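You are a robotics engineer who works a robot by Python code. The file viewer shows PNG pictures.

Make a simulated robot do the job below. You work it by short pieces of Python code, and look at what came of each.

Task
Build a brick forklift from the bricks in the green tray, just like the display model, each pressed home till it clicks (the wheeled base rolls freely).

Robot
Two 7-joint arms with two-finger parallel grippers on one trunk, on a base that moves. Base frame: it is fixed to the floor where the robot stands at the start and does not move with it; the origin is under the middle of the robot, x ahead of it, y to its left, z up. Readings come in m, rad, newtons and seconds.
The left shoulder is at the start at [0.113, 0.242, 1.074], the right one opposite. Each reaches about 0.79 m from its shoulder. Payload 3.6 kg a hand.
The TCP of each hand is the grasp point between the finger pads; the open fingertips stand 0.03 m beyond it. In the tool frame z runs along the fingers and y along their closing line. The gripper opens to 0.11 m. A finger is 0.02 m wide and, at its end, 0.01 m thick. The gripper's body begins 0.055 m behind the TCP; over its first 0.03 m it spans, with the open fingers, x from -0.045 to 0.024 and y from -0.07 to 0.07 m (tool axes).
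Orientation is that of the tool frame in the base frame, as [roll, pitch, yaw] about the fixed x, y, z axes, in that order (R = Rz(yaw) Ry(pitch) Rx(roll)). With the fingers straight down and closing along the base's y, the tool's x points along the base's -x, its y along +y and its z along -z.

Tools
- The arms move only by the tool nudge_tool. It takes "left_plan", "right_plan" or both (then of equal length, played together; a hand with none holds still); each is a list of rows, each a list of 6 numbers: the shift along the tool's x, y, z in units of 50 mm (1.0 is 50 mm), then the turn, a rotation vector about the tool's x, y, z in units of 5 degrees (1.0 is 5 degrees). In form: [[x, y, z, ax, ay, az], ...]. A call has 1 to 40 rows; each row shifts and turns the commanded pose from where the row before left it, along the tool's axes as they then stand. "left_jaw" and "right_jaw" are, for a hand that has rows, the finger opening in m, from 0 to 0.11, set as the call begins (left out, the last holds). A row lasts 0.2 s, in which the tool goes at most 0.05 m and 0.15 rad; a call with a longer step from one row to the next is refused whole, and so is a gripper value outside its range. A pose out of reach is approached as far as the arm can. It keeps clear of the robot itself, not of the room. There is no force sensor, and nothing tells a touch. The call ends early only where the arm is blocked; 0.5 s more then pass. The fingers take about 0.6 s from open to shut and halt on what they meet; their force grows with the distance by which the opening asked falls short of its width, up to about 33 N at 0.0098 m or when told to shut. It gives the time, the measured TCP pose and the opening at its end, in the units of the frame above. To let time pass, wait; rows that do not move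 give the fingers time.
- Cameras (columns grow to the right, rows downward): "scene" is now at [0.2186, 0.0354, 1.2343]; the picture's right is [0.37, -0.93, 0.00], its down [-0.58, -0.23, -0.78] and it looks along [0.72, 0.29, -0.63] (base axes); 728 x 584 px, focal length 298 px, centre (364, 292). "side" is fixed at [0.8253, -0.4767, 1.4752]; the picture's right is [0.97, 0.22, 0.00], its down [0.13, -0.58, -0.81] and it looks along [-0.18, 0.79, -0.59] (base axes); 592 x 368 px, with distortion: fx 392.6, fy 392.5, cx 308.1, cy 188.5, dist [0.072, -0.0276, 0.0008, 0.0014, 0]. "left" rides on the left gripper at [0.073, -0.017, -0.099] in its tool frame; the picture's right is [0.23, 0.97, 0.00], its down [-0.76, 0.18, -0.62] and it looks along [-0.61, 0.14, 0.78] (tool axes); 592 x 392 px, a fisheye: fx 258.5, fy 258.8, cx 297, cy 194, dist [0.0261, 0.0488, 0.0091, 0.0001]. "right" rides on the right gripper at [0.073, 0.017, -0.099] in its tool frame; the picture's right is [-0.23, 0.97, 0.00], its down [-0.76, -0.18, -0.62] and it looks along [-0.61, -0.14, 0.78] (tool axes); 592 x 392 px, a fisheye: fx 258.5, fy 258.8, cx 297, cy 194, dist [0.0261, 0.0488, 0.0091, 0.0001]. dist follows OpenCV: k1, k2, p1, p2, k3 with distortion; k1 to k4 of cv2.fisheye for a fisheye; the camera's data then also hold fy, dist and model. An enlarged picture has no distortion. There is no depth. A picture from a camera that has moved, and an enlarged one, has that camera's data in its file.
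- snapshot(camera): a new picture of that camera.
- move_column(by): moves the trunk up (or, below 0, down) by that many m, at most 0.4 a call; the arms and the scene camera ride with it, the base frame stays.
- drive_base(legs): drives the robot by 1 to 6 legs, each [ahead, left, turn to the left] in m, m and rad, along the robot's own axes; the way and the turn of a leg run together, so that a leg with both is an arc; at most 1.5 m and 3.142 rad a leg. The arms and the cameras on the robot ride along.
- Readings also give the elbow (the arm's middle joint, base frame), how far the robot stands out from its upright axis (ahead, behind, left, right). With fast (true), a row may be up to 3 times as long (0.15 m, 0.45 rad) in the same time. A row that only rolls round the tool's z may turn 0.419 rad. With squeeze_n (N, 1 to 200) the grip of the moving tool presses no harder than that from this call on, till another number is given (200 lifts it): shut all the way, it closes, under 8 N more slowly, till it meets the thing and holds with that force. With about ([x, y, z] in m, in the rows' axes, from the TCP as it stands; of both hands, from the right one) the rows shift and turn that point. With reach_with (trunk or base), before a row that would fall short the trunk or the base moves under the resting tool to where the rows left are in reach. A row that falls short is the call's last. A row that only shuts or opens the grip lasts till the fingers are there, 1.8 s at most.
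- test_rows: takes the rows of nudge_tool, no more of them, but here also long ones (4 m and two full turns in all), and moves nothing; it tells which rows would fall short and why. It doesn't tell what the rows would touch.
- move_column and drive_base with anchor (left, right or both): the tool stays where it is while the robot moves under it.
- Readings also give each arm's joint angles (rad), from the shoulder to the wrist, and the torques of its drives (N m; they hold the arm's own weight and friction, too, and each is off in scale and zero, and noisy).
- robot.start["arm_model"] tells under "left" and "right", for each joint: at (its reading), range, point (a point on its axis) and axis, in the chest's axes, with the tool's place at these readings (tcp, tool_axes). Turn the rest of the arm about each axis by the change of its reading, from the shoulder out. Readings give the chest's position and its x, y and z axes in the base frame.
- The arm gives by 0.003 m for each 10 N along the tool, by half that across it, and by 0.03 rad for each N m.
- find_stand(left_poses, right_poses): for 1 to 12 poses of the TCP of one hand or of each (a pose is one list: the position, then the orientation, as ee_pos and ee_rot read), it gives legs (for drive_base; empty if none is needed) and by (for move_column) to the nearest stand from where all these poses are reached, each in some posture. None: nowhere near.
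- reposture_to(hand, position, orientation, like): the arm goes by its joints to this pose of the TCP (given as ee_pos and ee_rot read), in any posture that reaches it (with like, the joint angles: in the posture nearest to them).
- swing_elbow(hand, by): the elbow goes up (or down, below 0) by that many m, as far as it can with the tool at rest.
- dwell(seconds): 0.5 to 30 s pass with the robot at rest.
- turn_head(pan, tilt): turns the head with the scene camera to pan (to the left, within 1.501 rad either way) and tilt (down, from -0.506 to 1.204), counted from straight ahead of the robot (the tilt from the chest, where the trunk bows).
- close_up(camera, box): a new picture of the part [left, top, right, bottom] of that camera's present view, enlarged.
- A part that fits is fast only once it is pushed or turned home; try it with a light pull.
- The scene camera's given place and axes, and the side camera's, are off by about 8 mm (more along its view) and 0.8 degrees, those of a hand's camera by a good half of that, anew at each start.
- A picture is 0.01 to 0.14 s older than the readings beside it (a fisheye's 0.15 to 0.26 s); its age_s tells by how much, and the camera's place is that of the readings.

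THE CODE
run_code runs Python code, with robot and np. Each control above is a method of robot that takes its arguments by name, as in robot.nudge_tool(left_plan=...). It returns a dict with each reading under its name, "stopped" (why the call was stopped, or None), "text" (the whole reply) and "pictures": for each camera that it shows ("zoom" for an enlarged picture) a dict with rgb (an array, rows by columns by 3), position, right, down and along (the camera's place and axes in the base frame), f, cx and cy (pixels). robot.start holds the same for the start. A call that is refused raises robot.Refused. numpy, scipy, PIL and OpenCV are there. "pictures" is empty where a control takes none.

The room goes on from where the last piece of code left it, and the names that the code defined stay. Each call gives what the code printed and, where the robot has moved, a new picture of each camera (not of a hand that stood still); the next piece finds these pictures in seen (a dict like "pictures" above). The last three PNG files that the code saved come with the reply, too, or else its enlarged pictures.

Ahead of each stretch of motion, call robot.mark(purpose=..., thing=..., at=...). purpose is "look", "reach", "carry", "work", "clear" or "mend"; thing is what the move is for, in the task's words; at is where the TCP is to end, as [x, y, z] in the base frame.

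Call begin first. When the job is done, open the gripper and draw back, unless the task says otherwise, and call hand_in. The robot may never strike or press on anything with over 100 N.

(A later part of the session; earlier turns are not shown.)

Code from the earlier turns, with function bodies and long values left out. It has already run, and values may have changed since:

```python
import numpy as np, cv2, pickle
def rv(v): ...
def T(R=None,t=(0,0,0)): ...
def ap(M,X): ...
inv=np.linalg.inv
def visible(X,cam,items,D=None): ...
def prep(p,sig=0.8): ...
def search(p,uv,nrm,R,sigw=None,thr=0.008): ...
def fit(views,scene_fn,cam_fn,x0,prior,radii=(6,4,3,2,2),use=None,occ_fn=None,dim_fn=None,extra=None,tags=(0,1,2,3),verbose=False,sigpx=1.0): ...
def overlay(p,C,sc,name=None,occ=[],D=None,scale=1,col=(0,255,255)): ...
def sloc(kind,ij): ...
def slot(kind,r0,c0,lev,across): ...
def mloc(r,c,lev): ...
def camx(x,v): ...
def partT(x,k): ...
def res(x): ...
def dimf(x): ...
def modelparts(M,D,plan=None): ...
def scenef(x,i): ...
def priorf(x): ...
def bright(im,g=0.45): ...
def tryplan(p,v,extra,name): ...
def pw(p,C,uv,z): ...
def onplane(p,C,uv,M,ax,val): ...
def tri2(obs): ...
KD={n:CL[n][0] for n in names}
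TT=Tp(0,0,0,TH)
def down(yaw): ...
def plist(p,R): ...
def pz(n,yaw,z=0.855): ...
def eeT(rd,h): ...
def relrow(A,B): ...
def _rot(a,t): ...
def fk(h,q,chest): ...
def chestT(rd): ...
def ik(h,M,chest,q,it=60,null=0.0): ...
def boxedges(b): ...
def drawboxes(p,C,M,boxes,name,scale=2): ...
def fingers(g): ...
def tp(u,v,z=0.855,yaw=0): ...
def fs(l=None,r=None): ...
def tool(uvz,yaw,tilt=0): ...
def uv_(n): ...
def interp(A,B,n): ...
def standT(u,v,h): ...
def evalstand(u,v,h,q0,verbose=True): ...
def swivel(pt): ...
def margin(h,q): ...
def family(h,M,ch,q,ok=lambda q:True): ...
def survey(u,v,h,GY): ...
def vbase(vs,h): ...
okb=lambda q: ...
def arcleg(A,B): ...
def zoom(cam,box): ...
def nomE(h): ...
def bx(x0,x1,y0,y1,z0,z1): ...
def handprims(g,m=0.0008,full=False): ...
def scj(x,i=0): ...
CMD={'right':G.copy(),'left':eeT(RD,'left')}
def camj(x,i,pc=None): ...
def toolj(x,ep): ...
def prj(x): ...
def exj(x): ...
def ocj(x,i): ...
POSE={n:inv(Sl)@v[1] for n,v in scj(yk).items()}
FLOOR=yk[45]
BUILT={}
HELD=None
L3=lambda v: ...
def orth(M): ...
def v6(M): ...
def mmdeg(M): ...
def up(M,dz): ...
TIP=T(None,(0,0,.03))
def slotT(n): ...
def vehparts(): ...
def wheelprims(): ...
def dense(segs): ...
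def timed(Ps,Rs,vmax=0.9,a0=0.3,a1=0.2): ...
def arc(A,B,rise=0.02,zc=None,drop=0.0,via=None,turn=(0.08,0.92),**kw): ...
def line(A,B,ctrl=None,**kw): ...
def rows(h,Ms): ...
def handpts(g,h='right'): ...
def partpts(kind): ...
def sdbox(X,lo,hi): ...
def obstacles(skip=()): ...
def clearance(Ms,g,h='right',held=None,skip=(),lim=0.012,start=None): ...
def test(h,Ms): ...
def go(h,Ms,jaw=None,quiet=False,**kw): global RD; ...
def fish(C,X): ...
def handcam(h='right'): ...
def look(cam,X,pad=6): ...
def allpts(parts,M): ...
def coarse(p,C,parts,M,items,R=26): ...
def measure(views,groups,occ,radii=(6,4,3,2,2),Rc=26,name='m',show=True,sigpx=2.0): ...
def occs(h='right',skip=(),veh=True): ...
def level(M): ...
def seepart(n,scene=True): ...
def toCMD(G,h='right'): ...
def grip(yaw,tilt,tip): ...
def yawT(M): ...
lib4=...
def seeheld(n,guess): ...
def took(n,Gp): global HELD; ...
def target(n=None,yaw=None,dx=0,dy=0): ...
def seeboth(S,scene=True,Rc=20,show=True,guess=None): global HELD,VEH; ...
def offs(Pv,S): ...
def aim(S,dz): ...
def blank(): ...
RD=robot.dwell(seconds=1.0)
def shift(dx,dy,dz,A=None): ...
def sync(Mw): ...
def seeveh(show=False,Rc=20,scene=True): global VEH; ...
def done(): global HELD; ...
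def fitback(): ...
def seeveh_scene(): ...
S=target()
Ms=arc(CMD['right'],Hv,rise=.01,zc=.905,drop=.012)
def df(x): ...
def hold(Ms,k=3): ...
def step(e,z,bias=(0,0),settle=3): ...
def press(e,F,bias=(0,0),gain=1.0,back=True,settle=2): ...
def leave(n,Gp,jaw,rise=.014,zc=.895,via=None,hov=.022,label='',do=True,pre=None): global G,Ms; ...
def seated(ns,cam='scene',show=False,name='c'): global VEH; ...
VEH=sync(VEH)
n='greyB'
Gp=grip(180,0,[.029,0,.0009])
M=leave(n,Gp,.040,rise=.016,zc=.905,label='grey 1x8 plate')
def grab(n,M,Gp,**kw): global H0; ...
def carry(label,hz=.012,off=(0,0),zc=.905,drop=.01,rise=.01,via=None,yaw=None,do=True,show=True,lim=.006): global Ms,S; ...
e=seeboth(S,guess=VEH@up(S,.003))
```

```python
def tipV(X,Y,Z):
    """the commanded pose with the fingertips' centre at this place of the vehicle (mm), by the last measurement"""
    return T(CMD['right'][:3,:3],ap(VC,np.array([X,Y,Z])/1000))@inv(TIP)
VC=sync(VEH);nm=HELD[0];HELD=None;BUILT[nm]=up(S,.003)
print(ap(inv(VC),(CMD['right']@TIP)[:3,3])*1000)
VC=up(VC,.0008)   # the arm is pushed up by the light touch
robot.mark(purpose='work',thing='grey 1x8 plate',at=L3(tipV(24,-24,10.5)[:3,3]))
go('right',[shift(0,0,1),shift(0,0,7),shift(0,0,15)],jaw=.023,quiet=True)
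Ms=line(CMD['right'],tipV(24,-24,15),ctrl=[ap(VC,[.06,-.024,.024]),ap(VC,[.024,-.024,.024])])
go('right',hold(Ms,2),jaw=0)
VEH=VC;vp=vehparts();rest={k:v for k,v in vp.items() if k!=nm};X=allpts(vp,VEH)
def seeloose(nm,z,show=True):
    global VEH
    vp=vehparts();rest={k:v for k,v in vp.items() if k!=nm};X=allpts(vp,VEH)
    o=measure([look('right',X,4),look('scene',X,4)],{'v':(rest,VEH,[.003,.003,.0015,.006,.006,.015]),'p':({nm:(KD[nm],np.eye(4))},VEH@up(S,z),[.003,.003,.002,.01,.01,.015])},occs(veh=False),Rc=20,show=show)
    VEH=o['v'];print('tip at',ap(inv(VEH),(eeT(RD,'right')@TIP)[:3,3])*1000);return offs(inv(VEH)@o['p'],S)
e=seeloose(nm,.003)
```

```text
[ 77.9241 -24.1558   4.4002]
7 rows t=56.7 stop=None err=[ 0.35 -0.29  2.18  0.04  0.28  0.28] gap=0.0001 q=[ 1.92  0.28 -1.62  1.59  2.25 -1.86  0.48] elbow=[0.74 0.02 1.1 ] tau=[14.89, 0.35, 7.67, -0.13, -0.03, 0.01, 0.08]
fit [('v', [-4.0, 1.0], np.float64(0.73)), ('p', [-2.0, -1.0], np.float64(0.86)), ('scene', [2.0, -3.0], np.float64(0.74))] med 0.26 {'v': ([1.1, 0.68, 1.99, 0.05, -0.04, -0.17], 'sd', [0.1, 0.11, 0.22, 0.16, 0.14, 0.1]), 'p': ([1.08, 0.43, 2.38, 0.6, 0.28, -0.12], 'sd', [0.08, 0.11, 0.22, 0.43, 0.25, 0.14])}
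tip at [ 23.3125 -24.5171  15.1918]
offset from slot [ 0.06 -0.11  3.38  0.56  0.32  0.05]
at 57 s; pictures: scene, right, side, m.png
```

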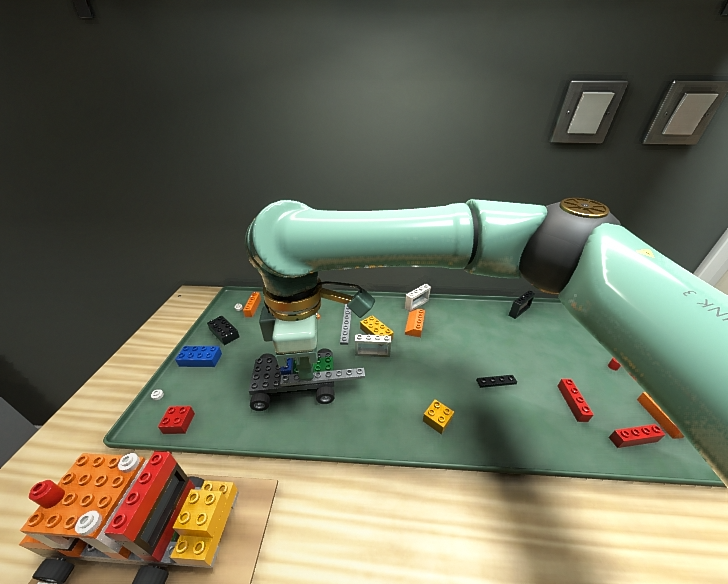

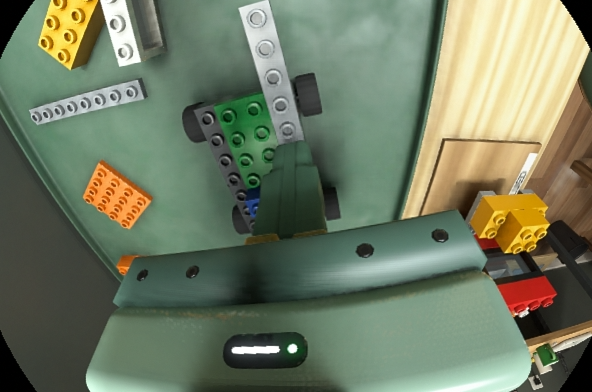

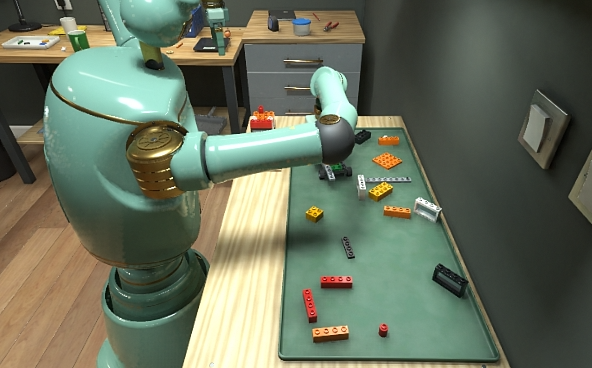

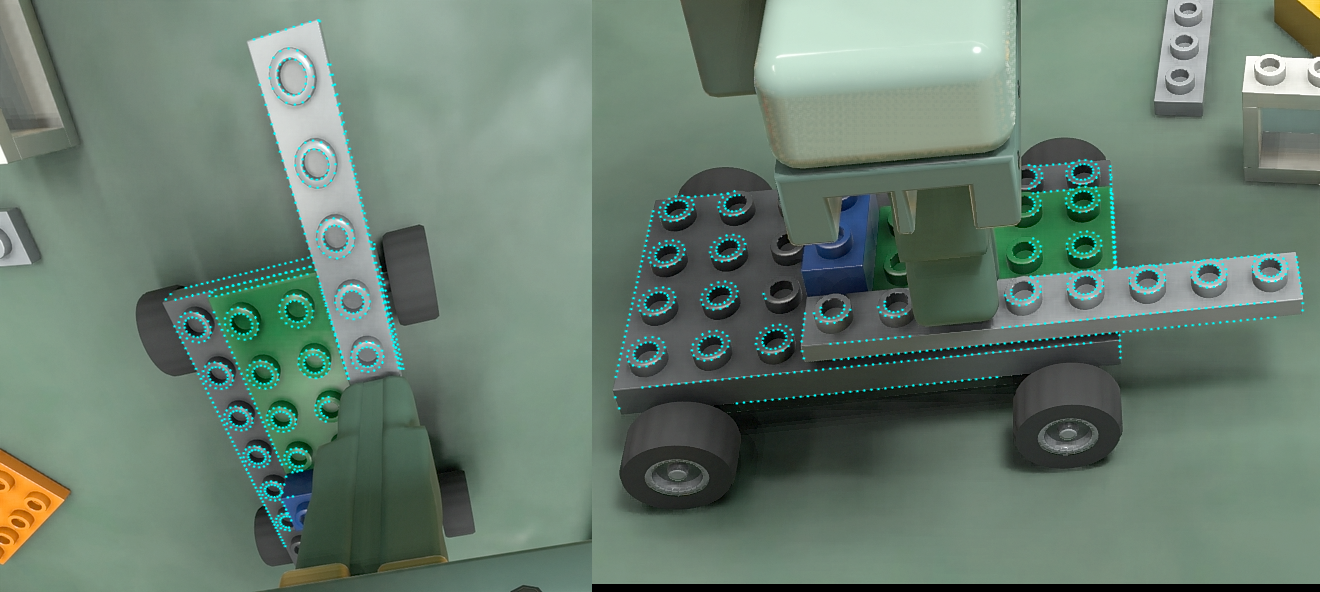

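```python
go('right',hold([shift(.5,.3,-z) for z in (1.5,4,8,12,15,15,9,3)],2))
e=seeloose(nm,0.0)
```

```text
10 rows t=59.1 stop=None err=[0.88 0.55 1.08 0.14 0.32 0.28] gap=0.0001 q=[ 1.91  0.28 -1.62  1.59  2.24 -1.86  0.48] elbow=[0.74 0.02 1.09] tau=[15.13, -0.52, 7.1, -0.3, -0.02, -0.02, 0.06]
fit [('v', [-3.0, 1.0], np.float64(0.75)), ('p', [-4.0, 1.0], np.float64(0.88)), ('scene', [2.0, 4.0], np.float64(0.84))] med 0.24 {'v': ([-0.24, 1.21, -0.76, 0.0, 0.03, 0.03], 'sd', [0.1, 0.11, 0.22, 0.16, 0.14, 0.1]), 'p': ([-0.2, 1.21, -0.72, 0.27, 0.1, 0.05], 'sd', [0.08, 0.11, 0.22, 0.43, 0.25, 0.14])}
tip at [ 23.4156 -24.6279  11.8656]
offset from slot [ 0.03 -0.03  0.07  0.27  0.06  0.03]
at 59 s; pictures: scene, right, side, m.png
```

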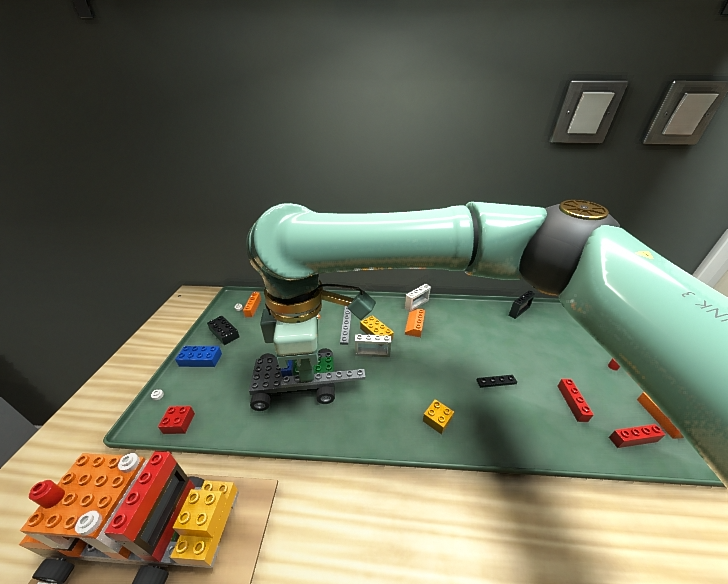

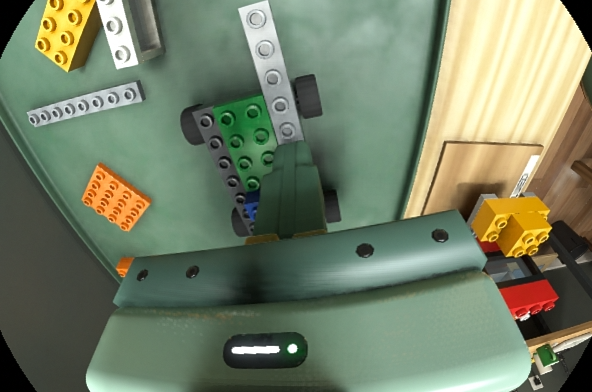

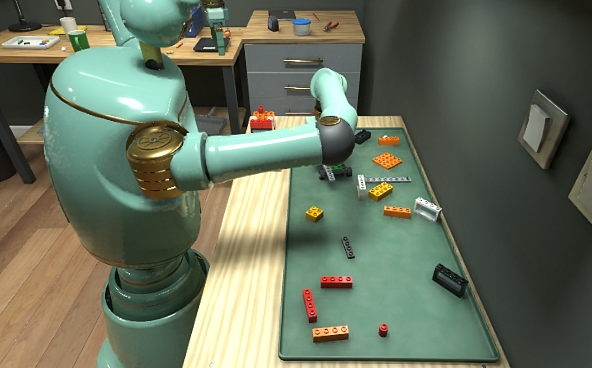

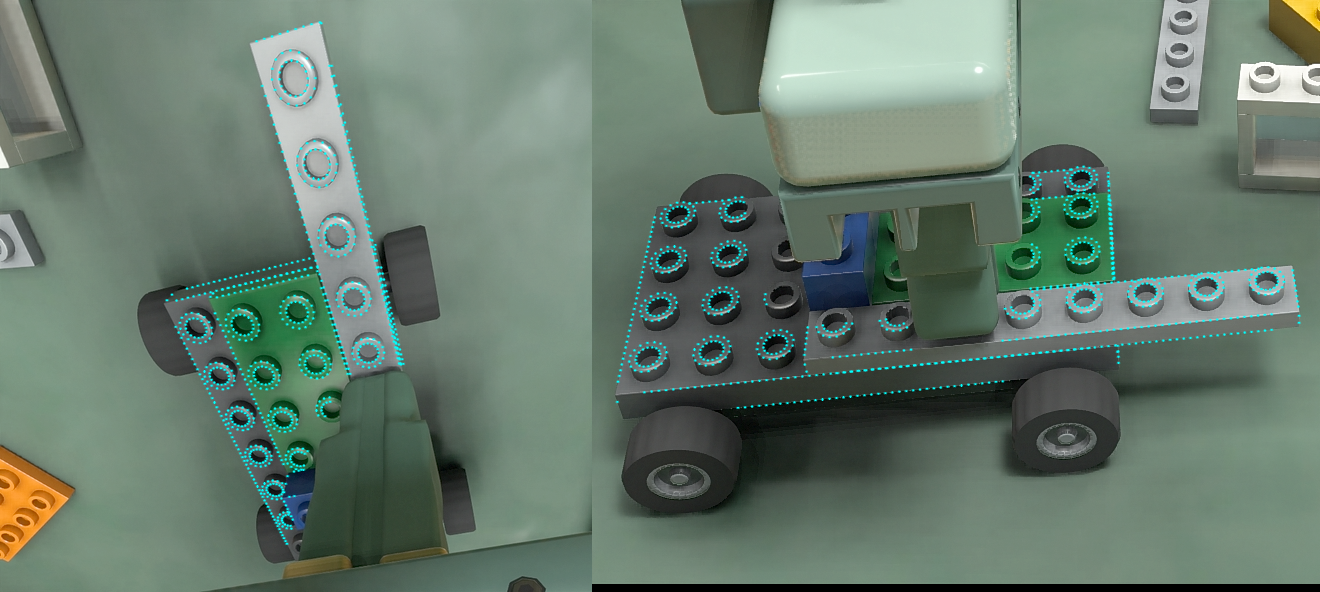

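```python
BUILT[nm]=S.copy();VEH=sync(VEH)
n='greyA';Gp=grip(0,0,[-.029,0,.0009])
M=leave(n,Gp,.025,rise=.012,zc=.90,hov=.03,label='grey 1x8 plate')
```

```text
yaw 1.9 20 {} {'greyA': (np.float64(4.7), 1), 'greyA.s': (np.float64(7.7), 1), 'yel24': (np.float64(3.9), 1), 'yel24.s': (np.float64(5.4), 1), 'floor': (np.float64(0.9), 1)} every row is in reach
20 rows t=63.2 stop=None err=[-0.68  0.79  0.88 -0.16  0.02  0.1 ] gap=0.0251 q=[ 2.02  0.24 -1.93  1.05  2.39 -1.67  1.56] elbow=[0.73 0.03 1.12] tau=[18.24, 0.64, 5.7, -1.43, 0.03, 0.01, 0.09]
fit [('p', [4.0, -4.0], np.float64(0.85))] med 0.24 {'p': ([-0.29, 0.82, -0.66, -0.02, 0.03, -0.14], 'sd', [0.17, 0.06, 0.27, 0.17, 0.15, 0.07])}
moved by [ 0.22 -0.01 -1.51  0.    0.   -0.24]
at 63 s; pictures: scene, right, side, m.png
```

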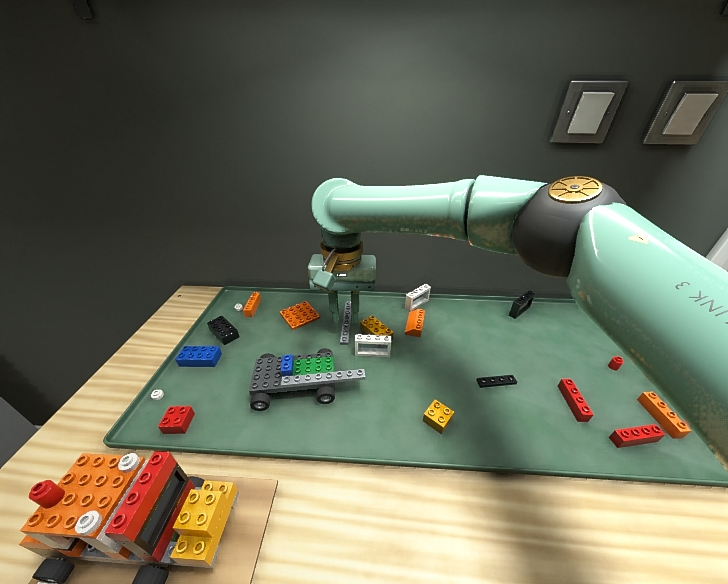

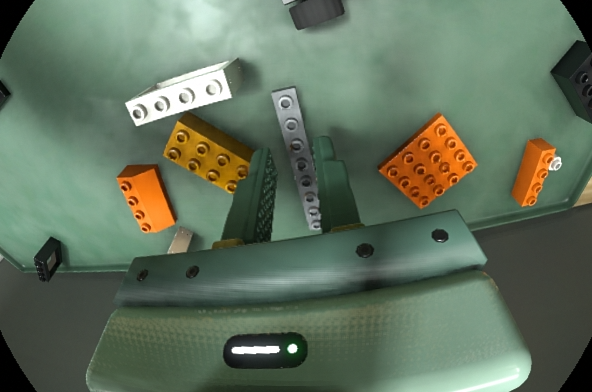

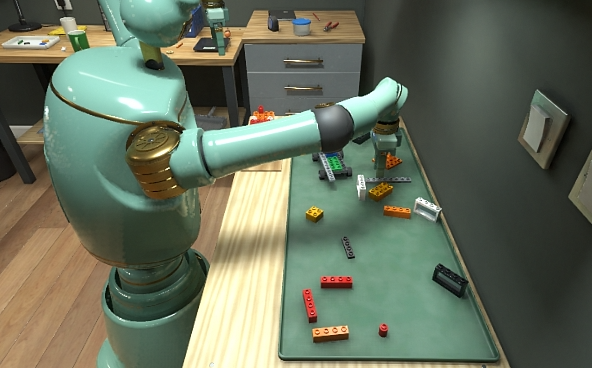

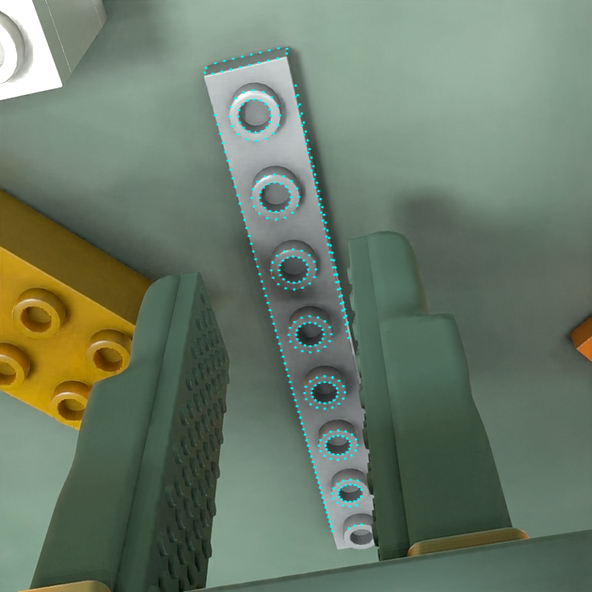

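```python
grab(n,M,Gp);VEH=seeveh_scene();VEH[2,3]=FLOOR+.031
e=None
if .012<RD['right_finger_gap']<.017: e=carry('grey 1x8 plate',hz=.012,off=(0,.003),zc=.905,drop=.012,rise=.035,show=False)
if e is not None and abs(e[5])<.35:
    step(e,5.5,(0,.35));e=seeboth(S)
```

```text
2 rows t=65.3 stop=None err=[ 0.25  0.61  1.51 -0.11  0.21  0.17] gap=0.0148 q=[ 1.96  0.24 -1.93  1.04  2.33 -1.61  1.54] elbow=[0.73 0.03 1.1 ] tau=[16.92, 1.17, 5.51, -2.05, -0.08, -0.21, 0.03]
fit [('h', [0.0, 2.0], np.float64(0.81))] med 0.4 {'h': ([-0.02, 0.21, 1.04, -0.18, -0.04, 0.21], 'sd', [0.32, 0.15, 0.39, 0.53, 0.43, 0.15])}
in hand off [-0.02  0.21  1.04 -0.18 -0.04  0.21]
fit [('w', [0.0, -1.0], np.float64(0.7)), ('v', [0.0, -2.0], np.float64(0.76))] med 0.27 {'w': ([0.24, 0.24, 0.15, 0.0, -0.0, 0.0], 'sd', [0.25, 0.14, 0.26, 0.06, 0.06, 0.06]), 'v': ([-0.08, -0.66, 1.73, 0.06, 0.0, 0.31], 'sd', [0.08, 0.31, 0.35, 0.12, 0.11, 0.1])}
yaw 100.7 22 {'v_blue12': (np.float64(3.6), 17)} every row is in reach
22 rows t=69.8 stop=None err=[ 0.1   0.44  0.4  -0.06 -0.06 -0.1 ] gap=0.0148 q=[ 1.89  0.4  -1.61  1.51  2.24 -1.9   0.31] elbow=[ 0.74 -0.02  1.09] tau=[16.42, -0.35, 7.42, -0.32, 0.07, -0.09, 0.09]
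fit [('v', [-4.0, 3.0], np.float64(0.87)), ('h', [0.0, 0.0], np.float64(0.83)), ('scene', [3.0, 0.0], np.float64(0.81))] med 0.24 {'v': ([-0.63, 1.04, -0.11, 0.04, -0.05, -0.13], 'sd', [0.13, 0.08, 0.16, 0.15, 0.12, 0.06]), 'h': ([-0.24, 0.07, 0.21, -0.72, 0.15, 0.12], 'sd', [0.14, 0.13, 0.23, 0.48, 0.19, 0.15])}
offset from slot [ 0.49  2.34 12.62  0.72 -0.18  0.14]
6 rows t=71.1 stop=None err=[ 0.12  0.49  1.12 -0.1   0.05 -0.1 ] gap=0.0148 q=[ 1.88  0.39 -1.61  1.52  2.22 -1.89  0.31] elbow=[ 0.74 -0.02  1.08] tau=[16.54, 0.03, 7.44, -0.05, 0.03, -0.08, 0.08]
fit [('v', [3.0, 0.0], np.float64(0.85)), ('h', [0.0, 0.0], np.float64(0.84)), ('scene', [3.0, -2.0], np.float64(0.84))] med 0.23 {'v': ([0.38, -0.47, 0.74, -0.02, 0.01, -0.01], 'sd', [0.13, 0.09, 0.16, 0.16, 0.13, 0.07]), 'h': ([-0.06, -0.08, 0.17, -0.64, -0.01, 0.01], 'sd', [0.14, 0.13, 0.23, 0.47, 0.2, 0.14])}
offset from slot [-0.37  0.88  5.66  1.25 -0.17  0.17]
at 71 s; pictures: scene, right, side, m.png
```

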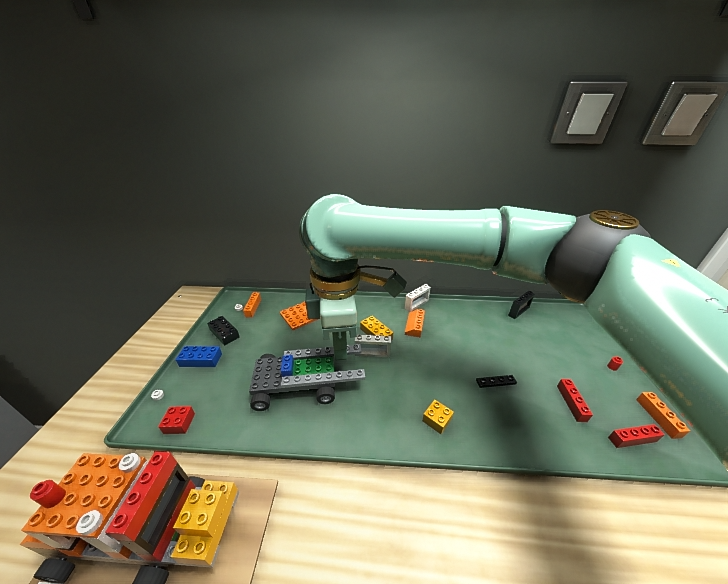

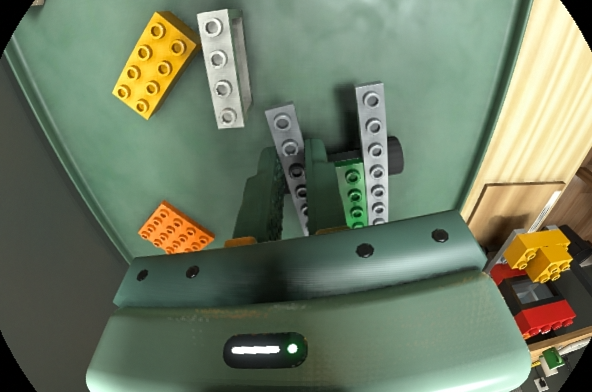

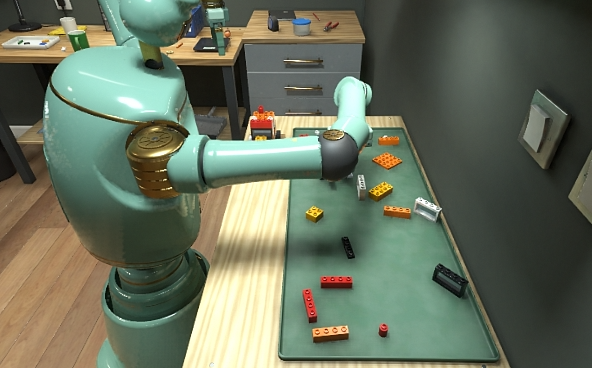

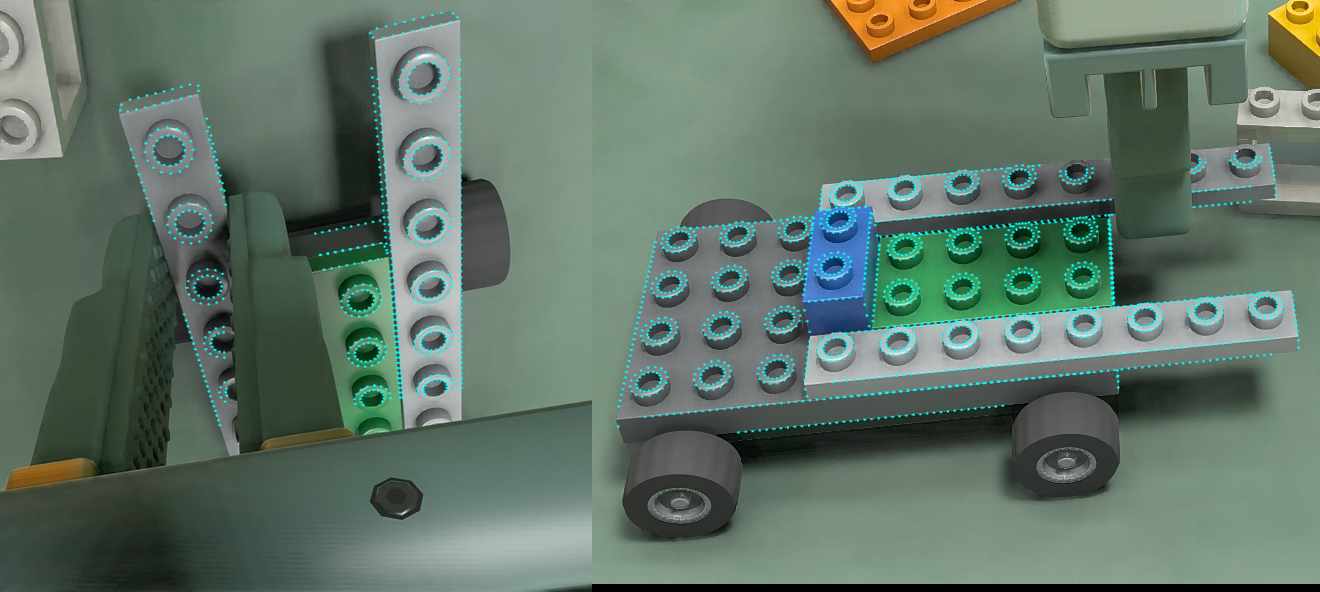

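```python
_sb=lib4[lib4.index('def seeboth'):lib4.index('def offs')].replace("H0=Tm@HELD[1] if guess is None else guess","Hh=Tm@H0 if guess is None else guess").replace("allpts(hp,H0)","allpts(hp,Hh)").replace("(hp,H0,[.0007,.0007,.0005,.01,.01,1e-5 if rnd else .01])","(hp,Hh,[.0006,.0006,.0005,.005,.005,1e-5 if rnd else .005])")
exec(_sb)
e=seeboth(S,show=False)
def lay(e,z,bias=(0,0)):
    dx,dy=bias[0]-e[0],bias[1]-e[1]
    go('right',hold([shift(dx,dy,-.3),shift(dx,dy,min(-.4,4.4-e[2])),shift(dx,dy,3.4-e[2]),shift(dx,dy,z-e[2])],2))
lay(e,2.4,(0,.1))
e=seeboth(S)
```

```text
fit [('v', [0.0, 0.0], np.float64(0.86)), ('h', [0.0, 0.0], np.float64(0.84)), ('scene', [2.0, 0.0], np.float64(0.86))] med 0.23 {'v': ([-0.03, 0.01, 0.0, 0.02, 0.02, -0.01], 'sd', [0.13, 0.09, 0.17, 0.16, 0.13, 0.07]), 'h': ([-0.23, 0.13, 0.24, -0.16, 0.12, 0.06], 'sd', [0.14, 0.11, 0.23, 0.27, 0.17, 0.13])}
offset from slot [-0.41  0.73  5.53  0.04 -0.17  0.11]
6 rows t=72.4 stop=None err=[-1.17 -0.08  1.95  0.23  0.13 -0.04] gap=0.0148 q=[ 1.87  0.4  -1.61  1.52  2.21 -1.88  0.31] elbow=[ 0.74 -0.01  1.08] tau=[15.11, -0.04, 6.38, -0.38, -0.38, -0.22, 0.06]
fit [('v', [4.0, -1.0], np.float64(0.87)), ('h', [0.0, -1.0], np.float64(0.84)), ('scene', [2.0, -3.0], np.float64(0.86))] med 0.25 {'v': ([0.05, -1.09, 0.06, 0.01, 0.07, 0.18], 'sd', [0.13, 0.09, 0.17, 0.16, 0.13, 0.07]), 'h': ([-0.28, 0.17, 0.26, -0.17, 0.17, 0.07], 'sd', [0.14, 0.12, 0.24, 0.28, 0.18, 0.13])}
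offset from slot [-0.09 -0.4   3.41  0.1   0.06 -0.01]
at 72 s; pictures: scene, side, m.png
```

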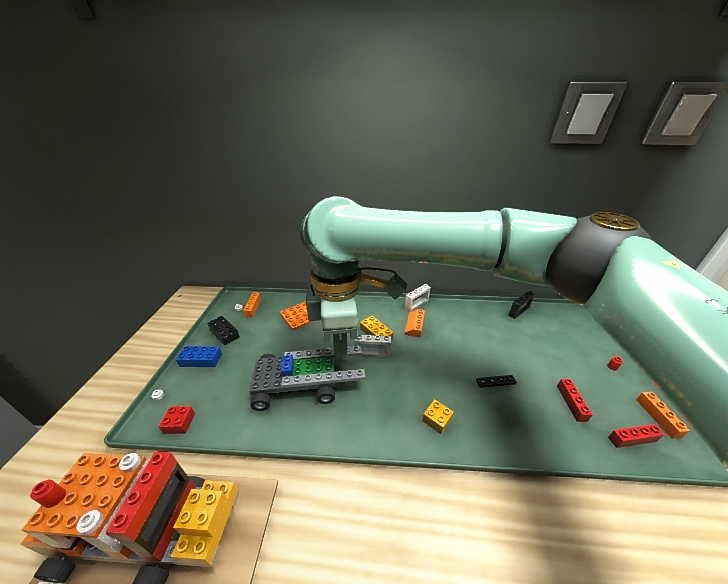

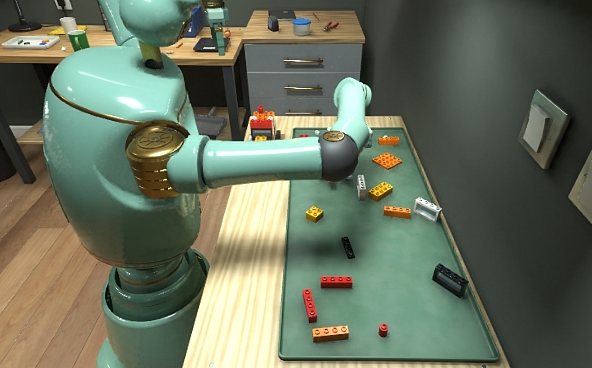

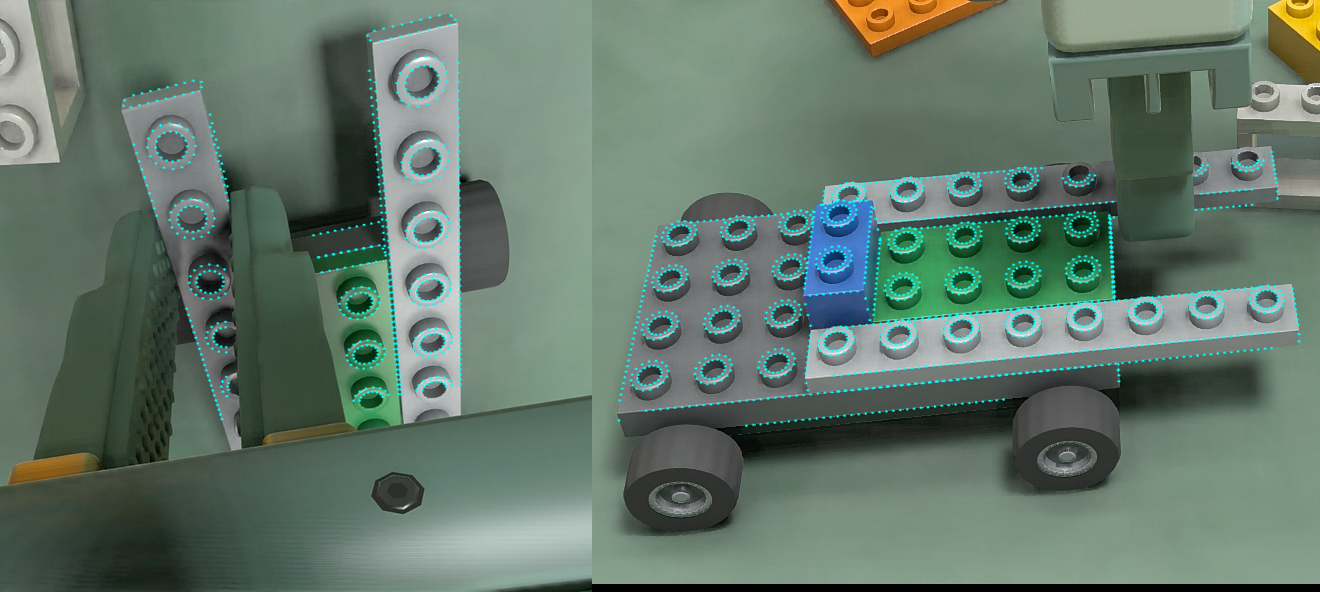

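```python
VC=up(sync(VEH),.0008);nm=HELD[0];HELD=None;BUILT[nm]=up(S,.003)
robot.mark(purpose='work',thing='grey 1x8 plate',at=L3(tipV(24,24,10.5)[:3,3]))
go('right',[shift(0,0,1),shift(0,0,7),shift(0,0,15)],jaw=.023,quiet=True)
go('right',hold(line(CMD['right'],tipV(24,24,15),ctrl=[ap(VC,[.06,.024,.024]),ap(VC,[.024,.024,.024])]),2),jaw=0,quiet=True)
VEH=VC@np.eye(4);VEH=eeT(RD,'right')@inv(CMD['right'])@VC
e=seeloose(nm,.003,show=False);tp_=ap(inv(VEH),(eeT(RD,'right')@TIP)[:3,3])*1000
if np.hypot(e[0],e[1])<.5 and e[2]<3.8:
    z0=tp_[2]-15.2
    go('right',hold([shift(24-tp_[0],24.2-tp_[1],-z-z0) for z in (1.5,4,8,12,15,15,9,3)],2))
    e=seeloose(nm,0.0)
```

```text
fit [('v', [0.0, 0.0], np.float64(0.85)), ('p', [2.0, -1.0], np.float64(0.91)), ('scene', [4.0, 0.0], np.float64(0.82))] med 0.25 {'v': ([0.09, -0.14, -0.07, 0.1, -0.12, -0.02], 'sd', [0.06, 0.05, 0.11, 0.14, 0.1, 0.04]), 'p': ([-0.05, 0.41, 0.42, -0.95, 0.07, 0.04], 'sd', [0.07, 0.11, 0.21, 0.46, 0.22, 0.14])}
tip at [23.9355 24.1769 14.9728]
offset from slot [-0.04 -0.25  3.35  0.85  0.05  0.06]
10 rows t=77.0 stop=None err=[-0.09 -1.74  0.67  0.16  0.16 -0.04] gap=0.0001 q=[ 1.89  0.24 -1.61  1.37  2.24 -1.89  0.33] elbow=[0.73 0.03 1.09] tau=[16.06, -0.07, 7.14, -0.63, 0.02, -0.05, 0.09]
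fit [('v', [1.0, -7.0], np.float64(0.71)), ('p', [0.0, -10.0], np.float64(0.86)), ('scene', [-3.0, -3.0], np.float64(0.85))] med 0.23 {'v': ([2.2, -0.67, -0.31, -0.01, -0.07, -0.02], 'sd', [0.07, 0.05, 0.11, 0.14, 0.1, 0.05]), 'p': ([-2.19, 0.62, -0.33, -0.26, 0.06, -0.04], 'sd', [0.07, 0.11, 0.21, 0.43, 0.22, 0.14])}
tip at [24.1838 24.4309 11.261 ]
offset from slot [-0.02  0.06 -0.08  0.27  0.01 -0.02]
at 77 s; pictures: scene, right, side, m.png
```

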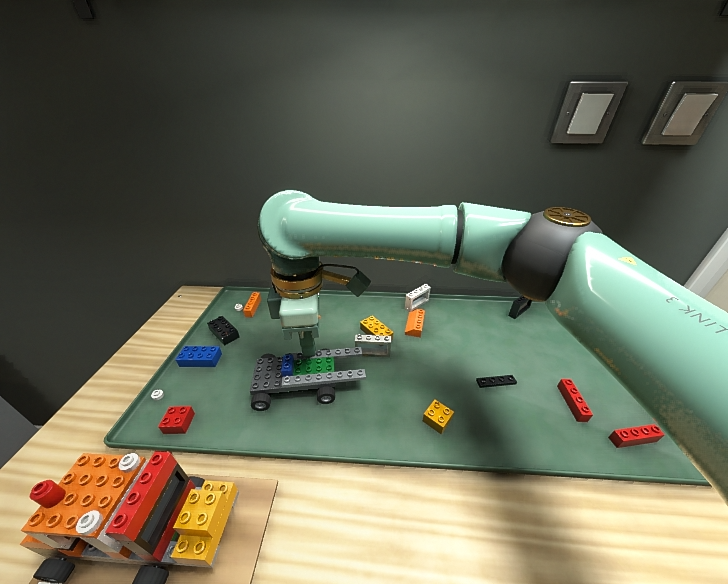

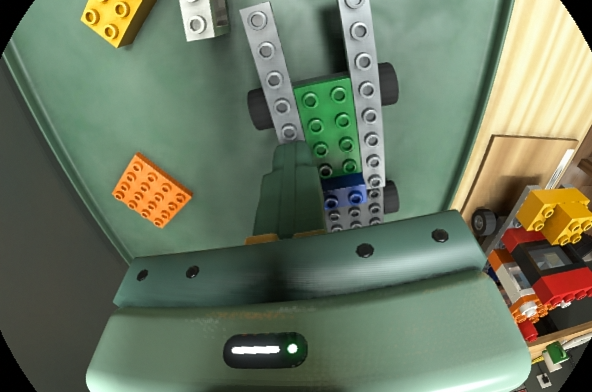

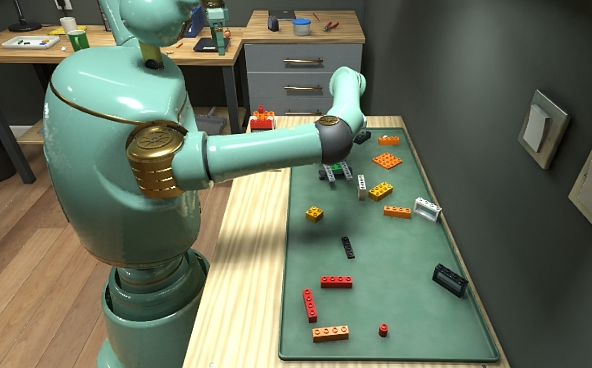

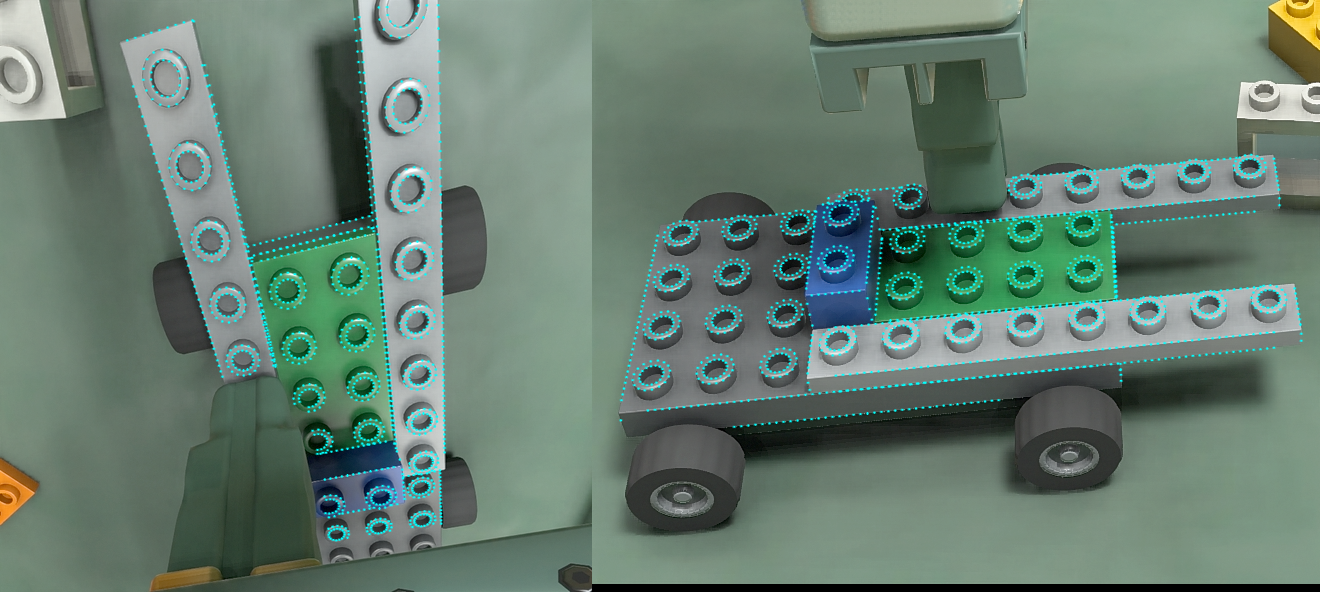

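```python
BUILT[nm]=S.copy();VEH=sync(VEH)
n='orB';Gp=grip(90,0,[0,0,.005])
M=leave(n,Gp,.076,rise=.012,zc=.905,hov=.028,via=ap(TT,[.80,.04,0]),label='orange 1x4 brick')
```

```text
yaw 97.0 19 {} {'orB': (np.float64(6.2), 1), 'floor': (np.float64(5.0), 1)} every row is in reach
19 rows t=80.9 stop=None err=[-0.88  0.9   3.58 -0.08  0.07  0.16] gap=0.0764 q=[ 1.95  1.87 -1.62  2.05  2.23 -2.   -0.51] elbow=[ 0.47 -0.34  1.06] tau=[2.69, -1.23, 6.99, 0.44, -0.05, -0.05, 0.15]
fit [('p', [21.0, 16.0], np.float64(0.92))] med 0.35 {'p': ([-2.37, 2.69, 0.75, -0.02, 0.02, 0.0], 'sd', [0.08, 0.14, 0.27, 0.14, 0.16, 0.14])}
moved by [-1.74  1.62 -2.83  0.    0.   -0.15]
at 81 s; pictures: scene, right, side, m.png
```

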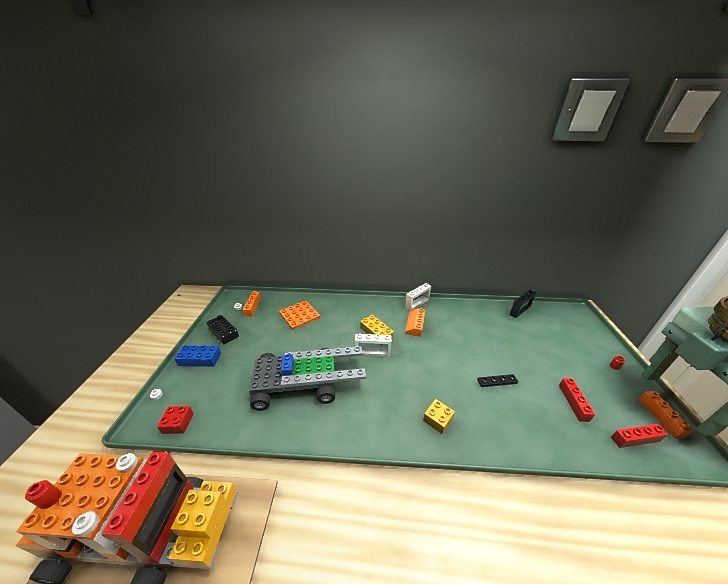

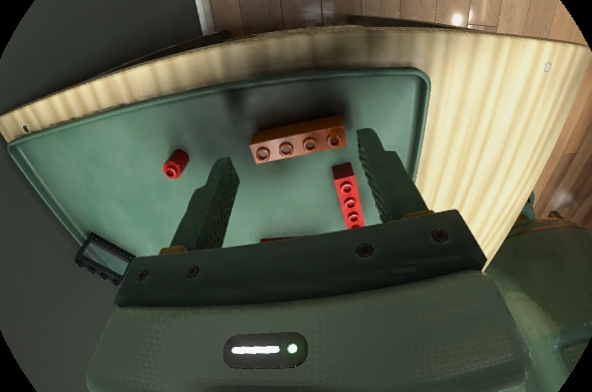

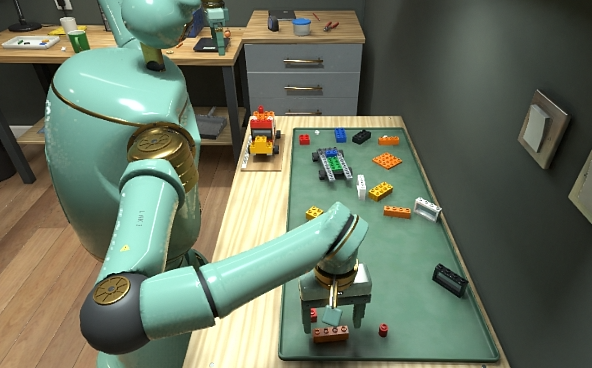

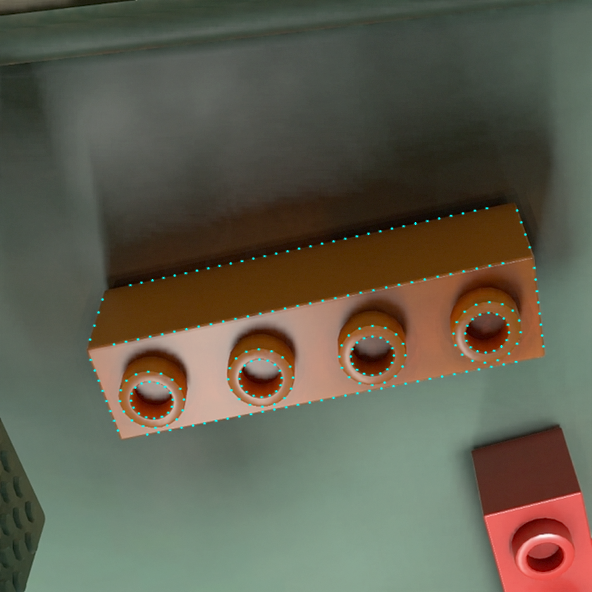

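```python
def turned(e,A=None):
    """the commanded pose turned about the held part so as to take out a clear tilt or twist"""
    A=CMD['right'] if A is None else A
    r_=-np.array(e[3:6])*(np.abs(e[3:6])>[.45,.6,.2]);c=(A@HELD[1])[:3,3]
    return T(None,c)@T(rv(level(VEH)[:3,:3]@np.radians(r_)))@T(None,-c)@A
def step(e,z,bias=(0,0),settle=3):
    dx,dy,dz=bias[0]-e[0],bias[1]-e[1],z-e[2];A=turned(e)
    go('right',hold([shift(dx*.8,dy*.8,dz*.4,A),shift(dx,dy,dz*.85,A),shift(dx,dy,dz,A)],settle))
grab(n,M,Gp);VEH=seeveh_scene();VEH[2,3]=FLOOR+.031
e=None
if .060<RD['right_finger_gap']<.065: e=carry('orange 1x4 brick',hz=.010,zc=.91,drop=.01,rise=.022,via=ap(TT,[.775,.05,0]),show=False)
if e is not None:
    step(e,5.3);e=seeboth(S)
```

```text
2 rows t=82.9 stop=None err=[ 0.44 -0.18  2.   -0.28  0.28 -0.15] gap=0.0628 q=[ 1.93  1.87 -1.71  2.05  2.11 -1.86 -0.56] elbow=[ 0.47 -0.34  1.06] tau=[2.47, -0.72, 7.3, 0.53, 0.08, -0.17, 0.14]
fit [('h', [1.0, 5.0], np.float64(0.91))] med 0.35 {'h': ([0.04, 0.21, 0.92, -0.03, -0.11, 0.33], 'sd', [0.18, 0.17, 0.27, 0.23, 0.43, 0.3])}
in hand off [ 0.04  0.21  0.92 -0.03 -0.11  0.33]
fit [('w', [0.0, -1.0], np.float64(0.71)), ('v', [1.0, -2.0], np.float64(0.77))] med 0.29 {'w': ([0.49, 0.14, -0.03, 0.0, 0.01, 0.0], 'sd', [0.25, 0.15, 0.26, 0.06, 0.06, 0.06]), 'v': ([0.53, 0.16, 0.98, 0.05, -0.0, 0.01], 'sd', [0.07, 0.28, 0.31, 0.11, 0.11, 0.09])}
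yaw 100.6 20 {'v_green.s': (np.float64(5.8), 16), 'v_greyB.s': (np.float64(5.8), 16), 'v_greyA.s': (np.float64(5.8), 16)} every row is in reach
20 rows t=87.0 stop=None err=[ 0.62 -0.53 -0.11 -0.26 -0.07 -0.03] gap=0.0628 q=[ 1.87  0.26 -1.54  1.49  2.25 -1.98  0.47] elbow=[0.74 0.03 1.08] tau=[16.33, 0.57, 7.29, 0.16, 0.02, -0.12, 0.05]
fit [('v', [-1.0, 0.0], np.float64(0.83)), ('h', [0.0, 0.0], np.float64(0.88)), ('scene', [0.0, -3.0], np.float64(0.84))] med 0.22 {'v': ([-0.02, 0.45, -0.15, -0.01, -0.01, -0.11], 'sd', [0.05, 0.05, 0.1, 0.13, 0.09, 0.04]), 'h': ([-0.05, -0.12, 0.12, 0.08, -0.0, -0.0], 'sd', [0.13, 0.22, 0.32, 0.25, 0.25, 0.2])}
offset from slot [ 1.03 -0.12 10.16 -0.04 -0.17  0.08]
6 rows t=88.3 stop=None err=[-0.08 -0.62  1.65 -0.26 -0.07 -0.03] gap=0.0628 q=[ 1.86  0.26 -1.54  1.49  2.24 -1.97  0.46] elbow=[0.74 0.03 1.08] tau=[16.15, -0.33, 7.35, -0.2, 0.06, -0.12, 0.05]
fit [('v', [1.0, 1.0], np.float64(0.8)), ('h', [0.0, -1.0], np.float64(0.88)), ('scene', [2.0, -4.0], np.float64(0.84))] med 0.23 {'v': ([0.16, -0.34, 1.15, 0.01, -0.01, 0.02], 'sd', [0.05, 0.05, 0.1, 0.13, 0.08, 0.04]), 'h': ([-0.05, -0.2, 0.18, 0.06, 0.0, -0.0], 'sd', [0.13, 0.18, 0.29, 0.25, 0.25, 0.2])}
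offset from slot [-0.28 -0.34  5.96 -0.05 -0.18  0.06]
at 88 s; pictures: scene, right, side, m.png
```

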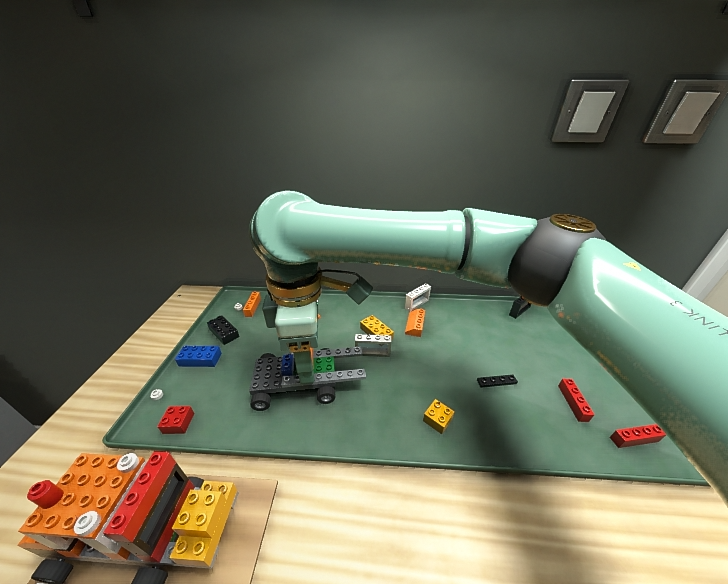

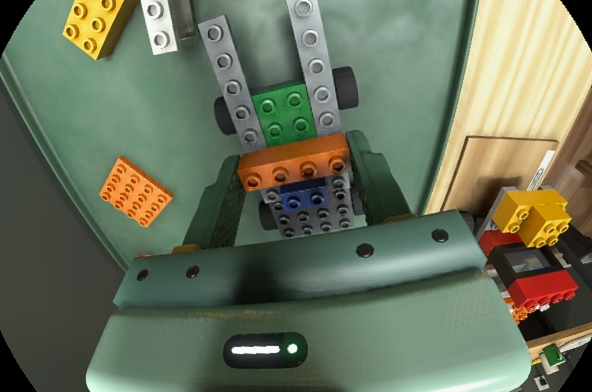

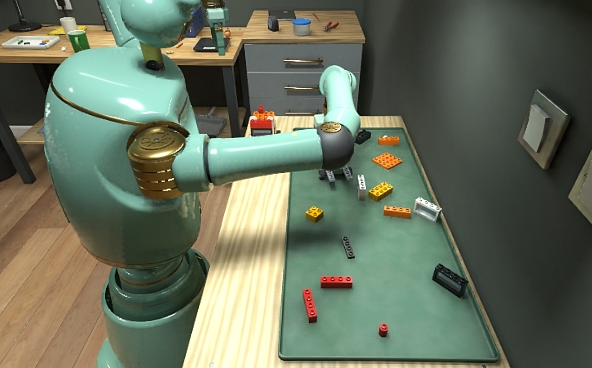

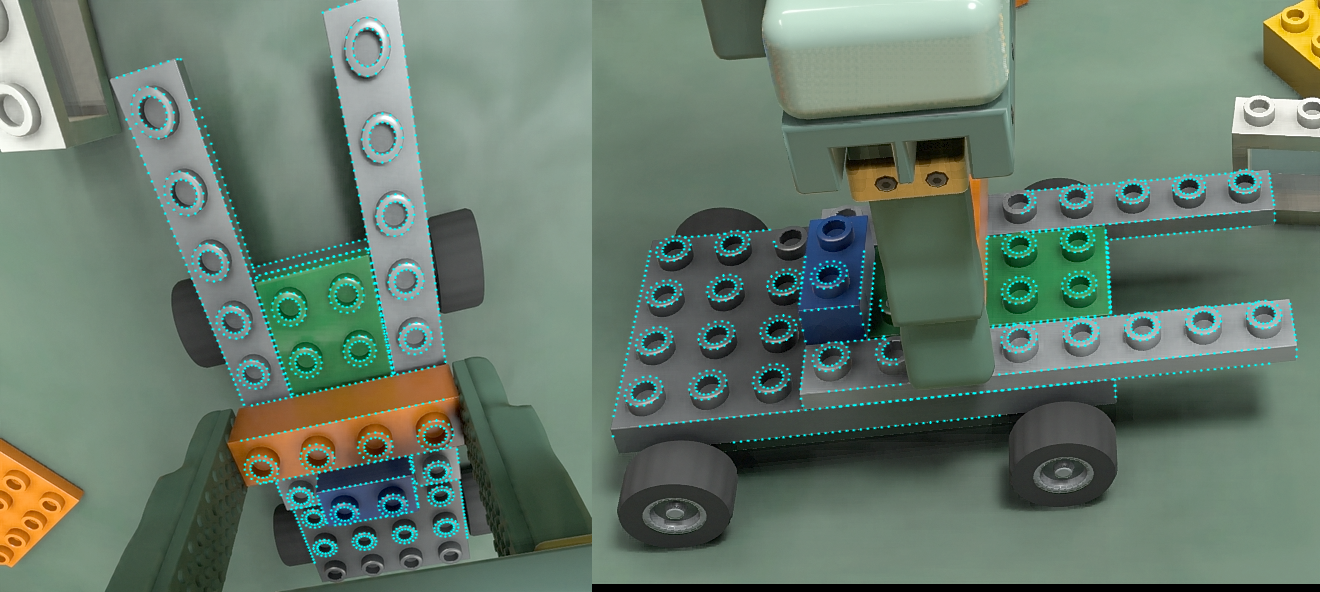

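```python
robot.mark(purpose='work',thing='orange 1x4 brick',at=L3((VEH@S@inv(HELD[1]))[:3,3]))
press(e,18,gain=.8)
e=seeboth(S)
```

```text
11 rows t=90.6 stop=None err=[ 0.08 -0.32  1.71 -0.12  0.05 -0.03] gap=0.0628 q=[ 1.85  0.26 -1.54  1.49  2.22 -1.96  0.46] elbow=[0.74 0.02 1.08] tau=[14.52, -1.06, 6.63, 0.32, 0.41, 0.03, 0.05]
fit [('v', [0.0, 0.0], np.float64(0.8)), ('h', [0.0, 0.0], np.float64(0.87)), ('scene', [-1.0, -1.0], np.float64(0.84))] med 0.23 {'v': ([-0.39, 0.23, -1.01, -0.06, 0.04, -0.0], 'sd', [0.05, 0.05, 0.09, 0.13, 0.09, 0.04]), 'h': ([-0.01, -0.08, 0.08, 0.1, -0.0, -0.01], 'sd', [0.14, 0.22, 0.33, 0.25, 0.25, 0.2])}
offset from slot [-0.09 -0.03 -0.01 -0.04 -0.01  0.06]
at 91 s; pictures: scene, right, side, m.png
```

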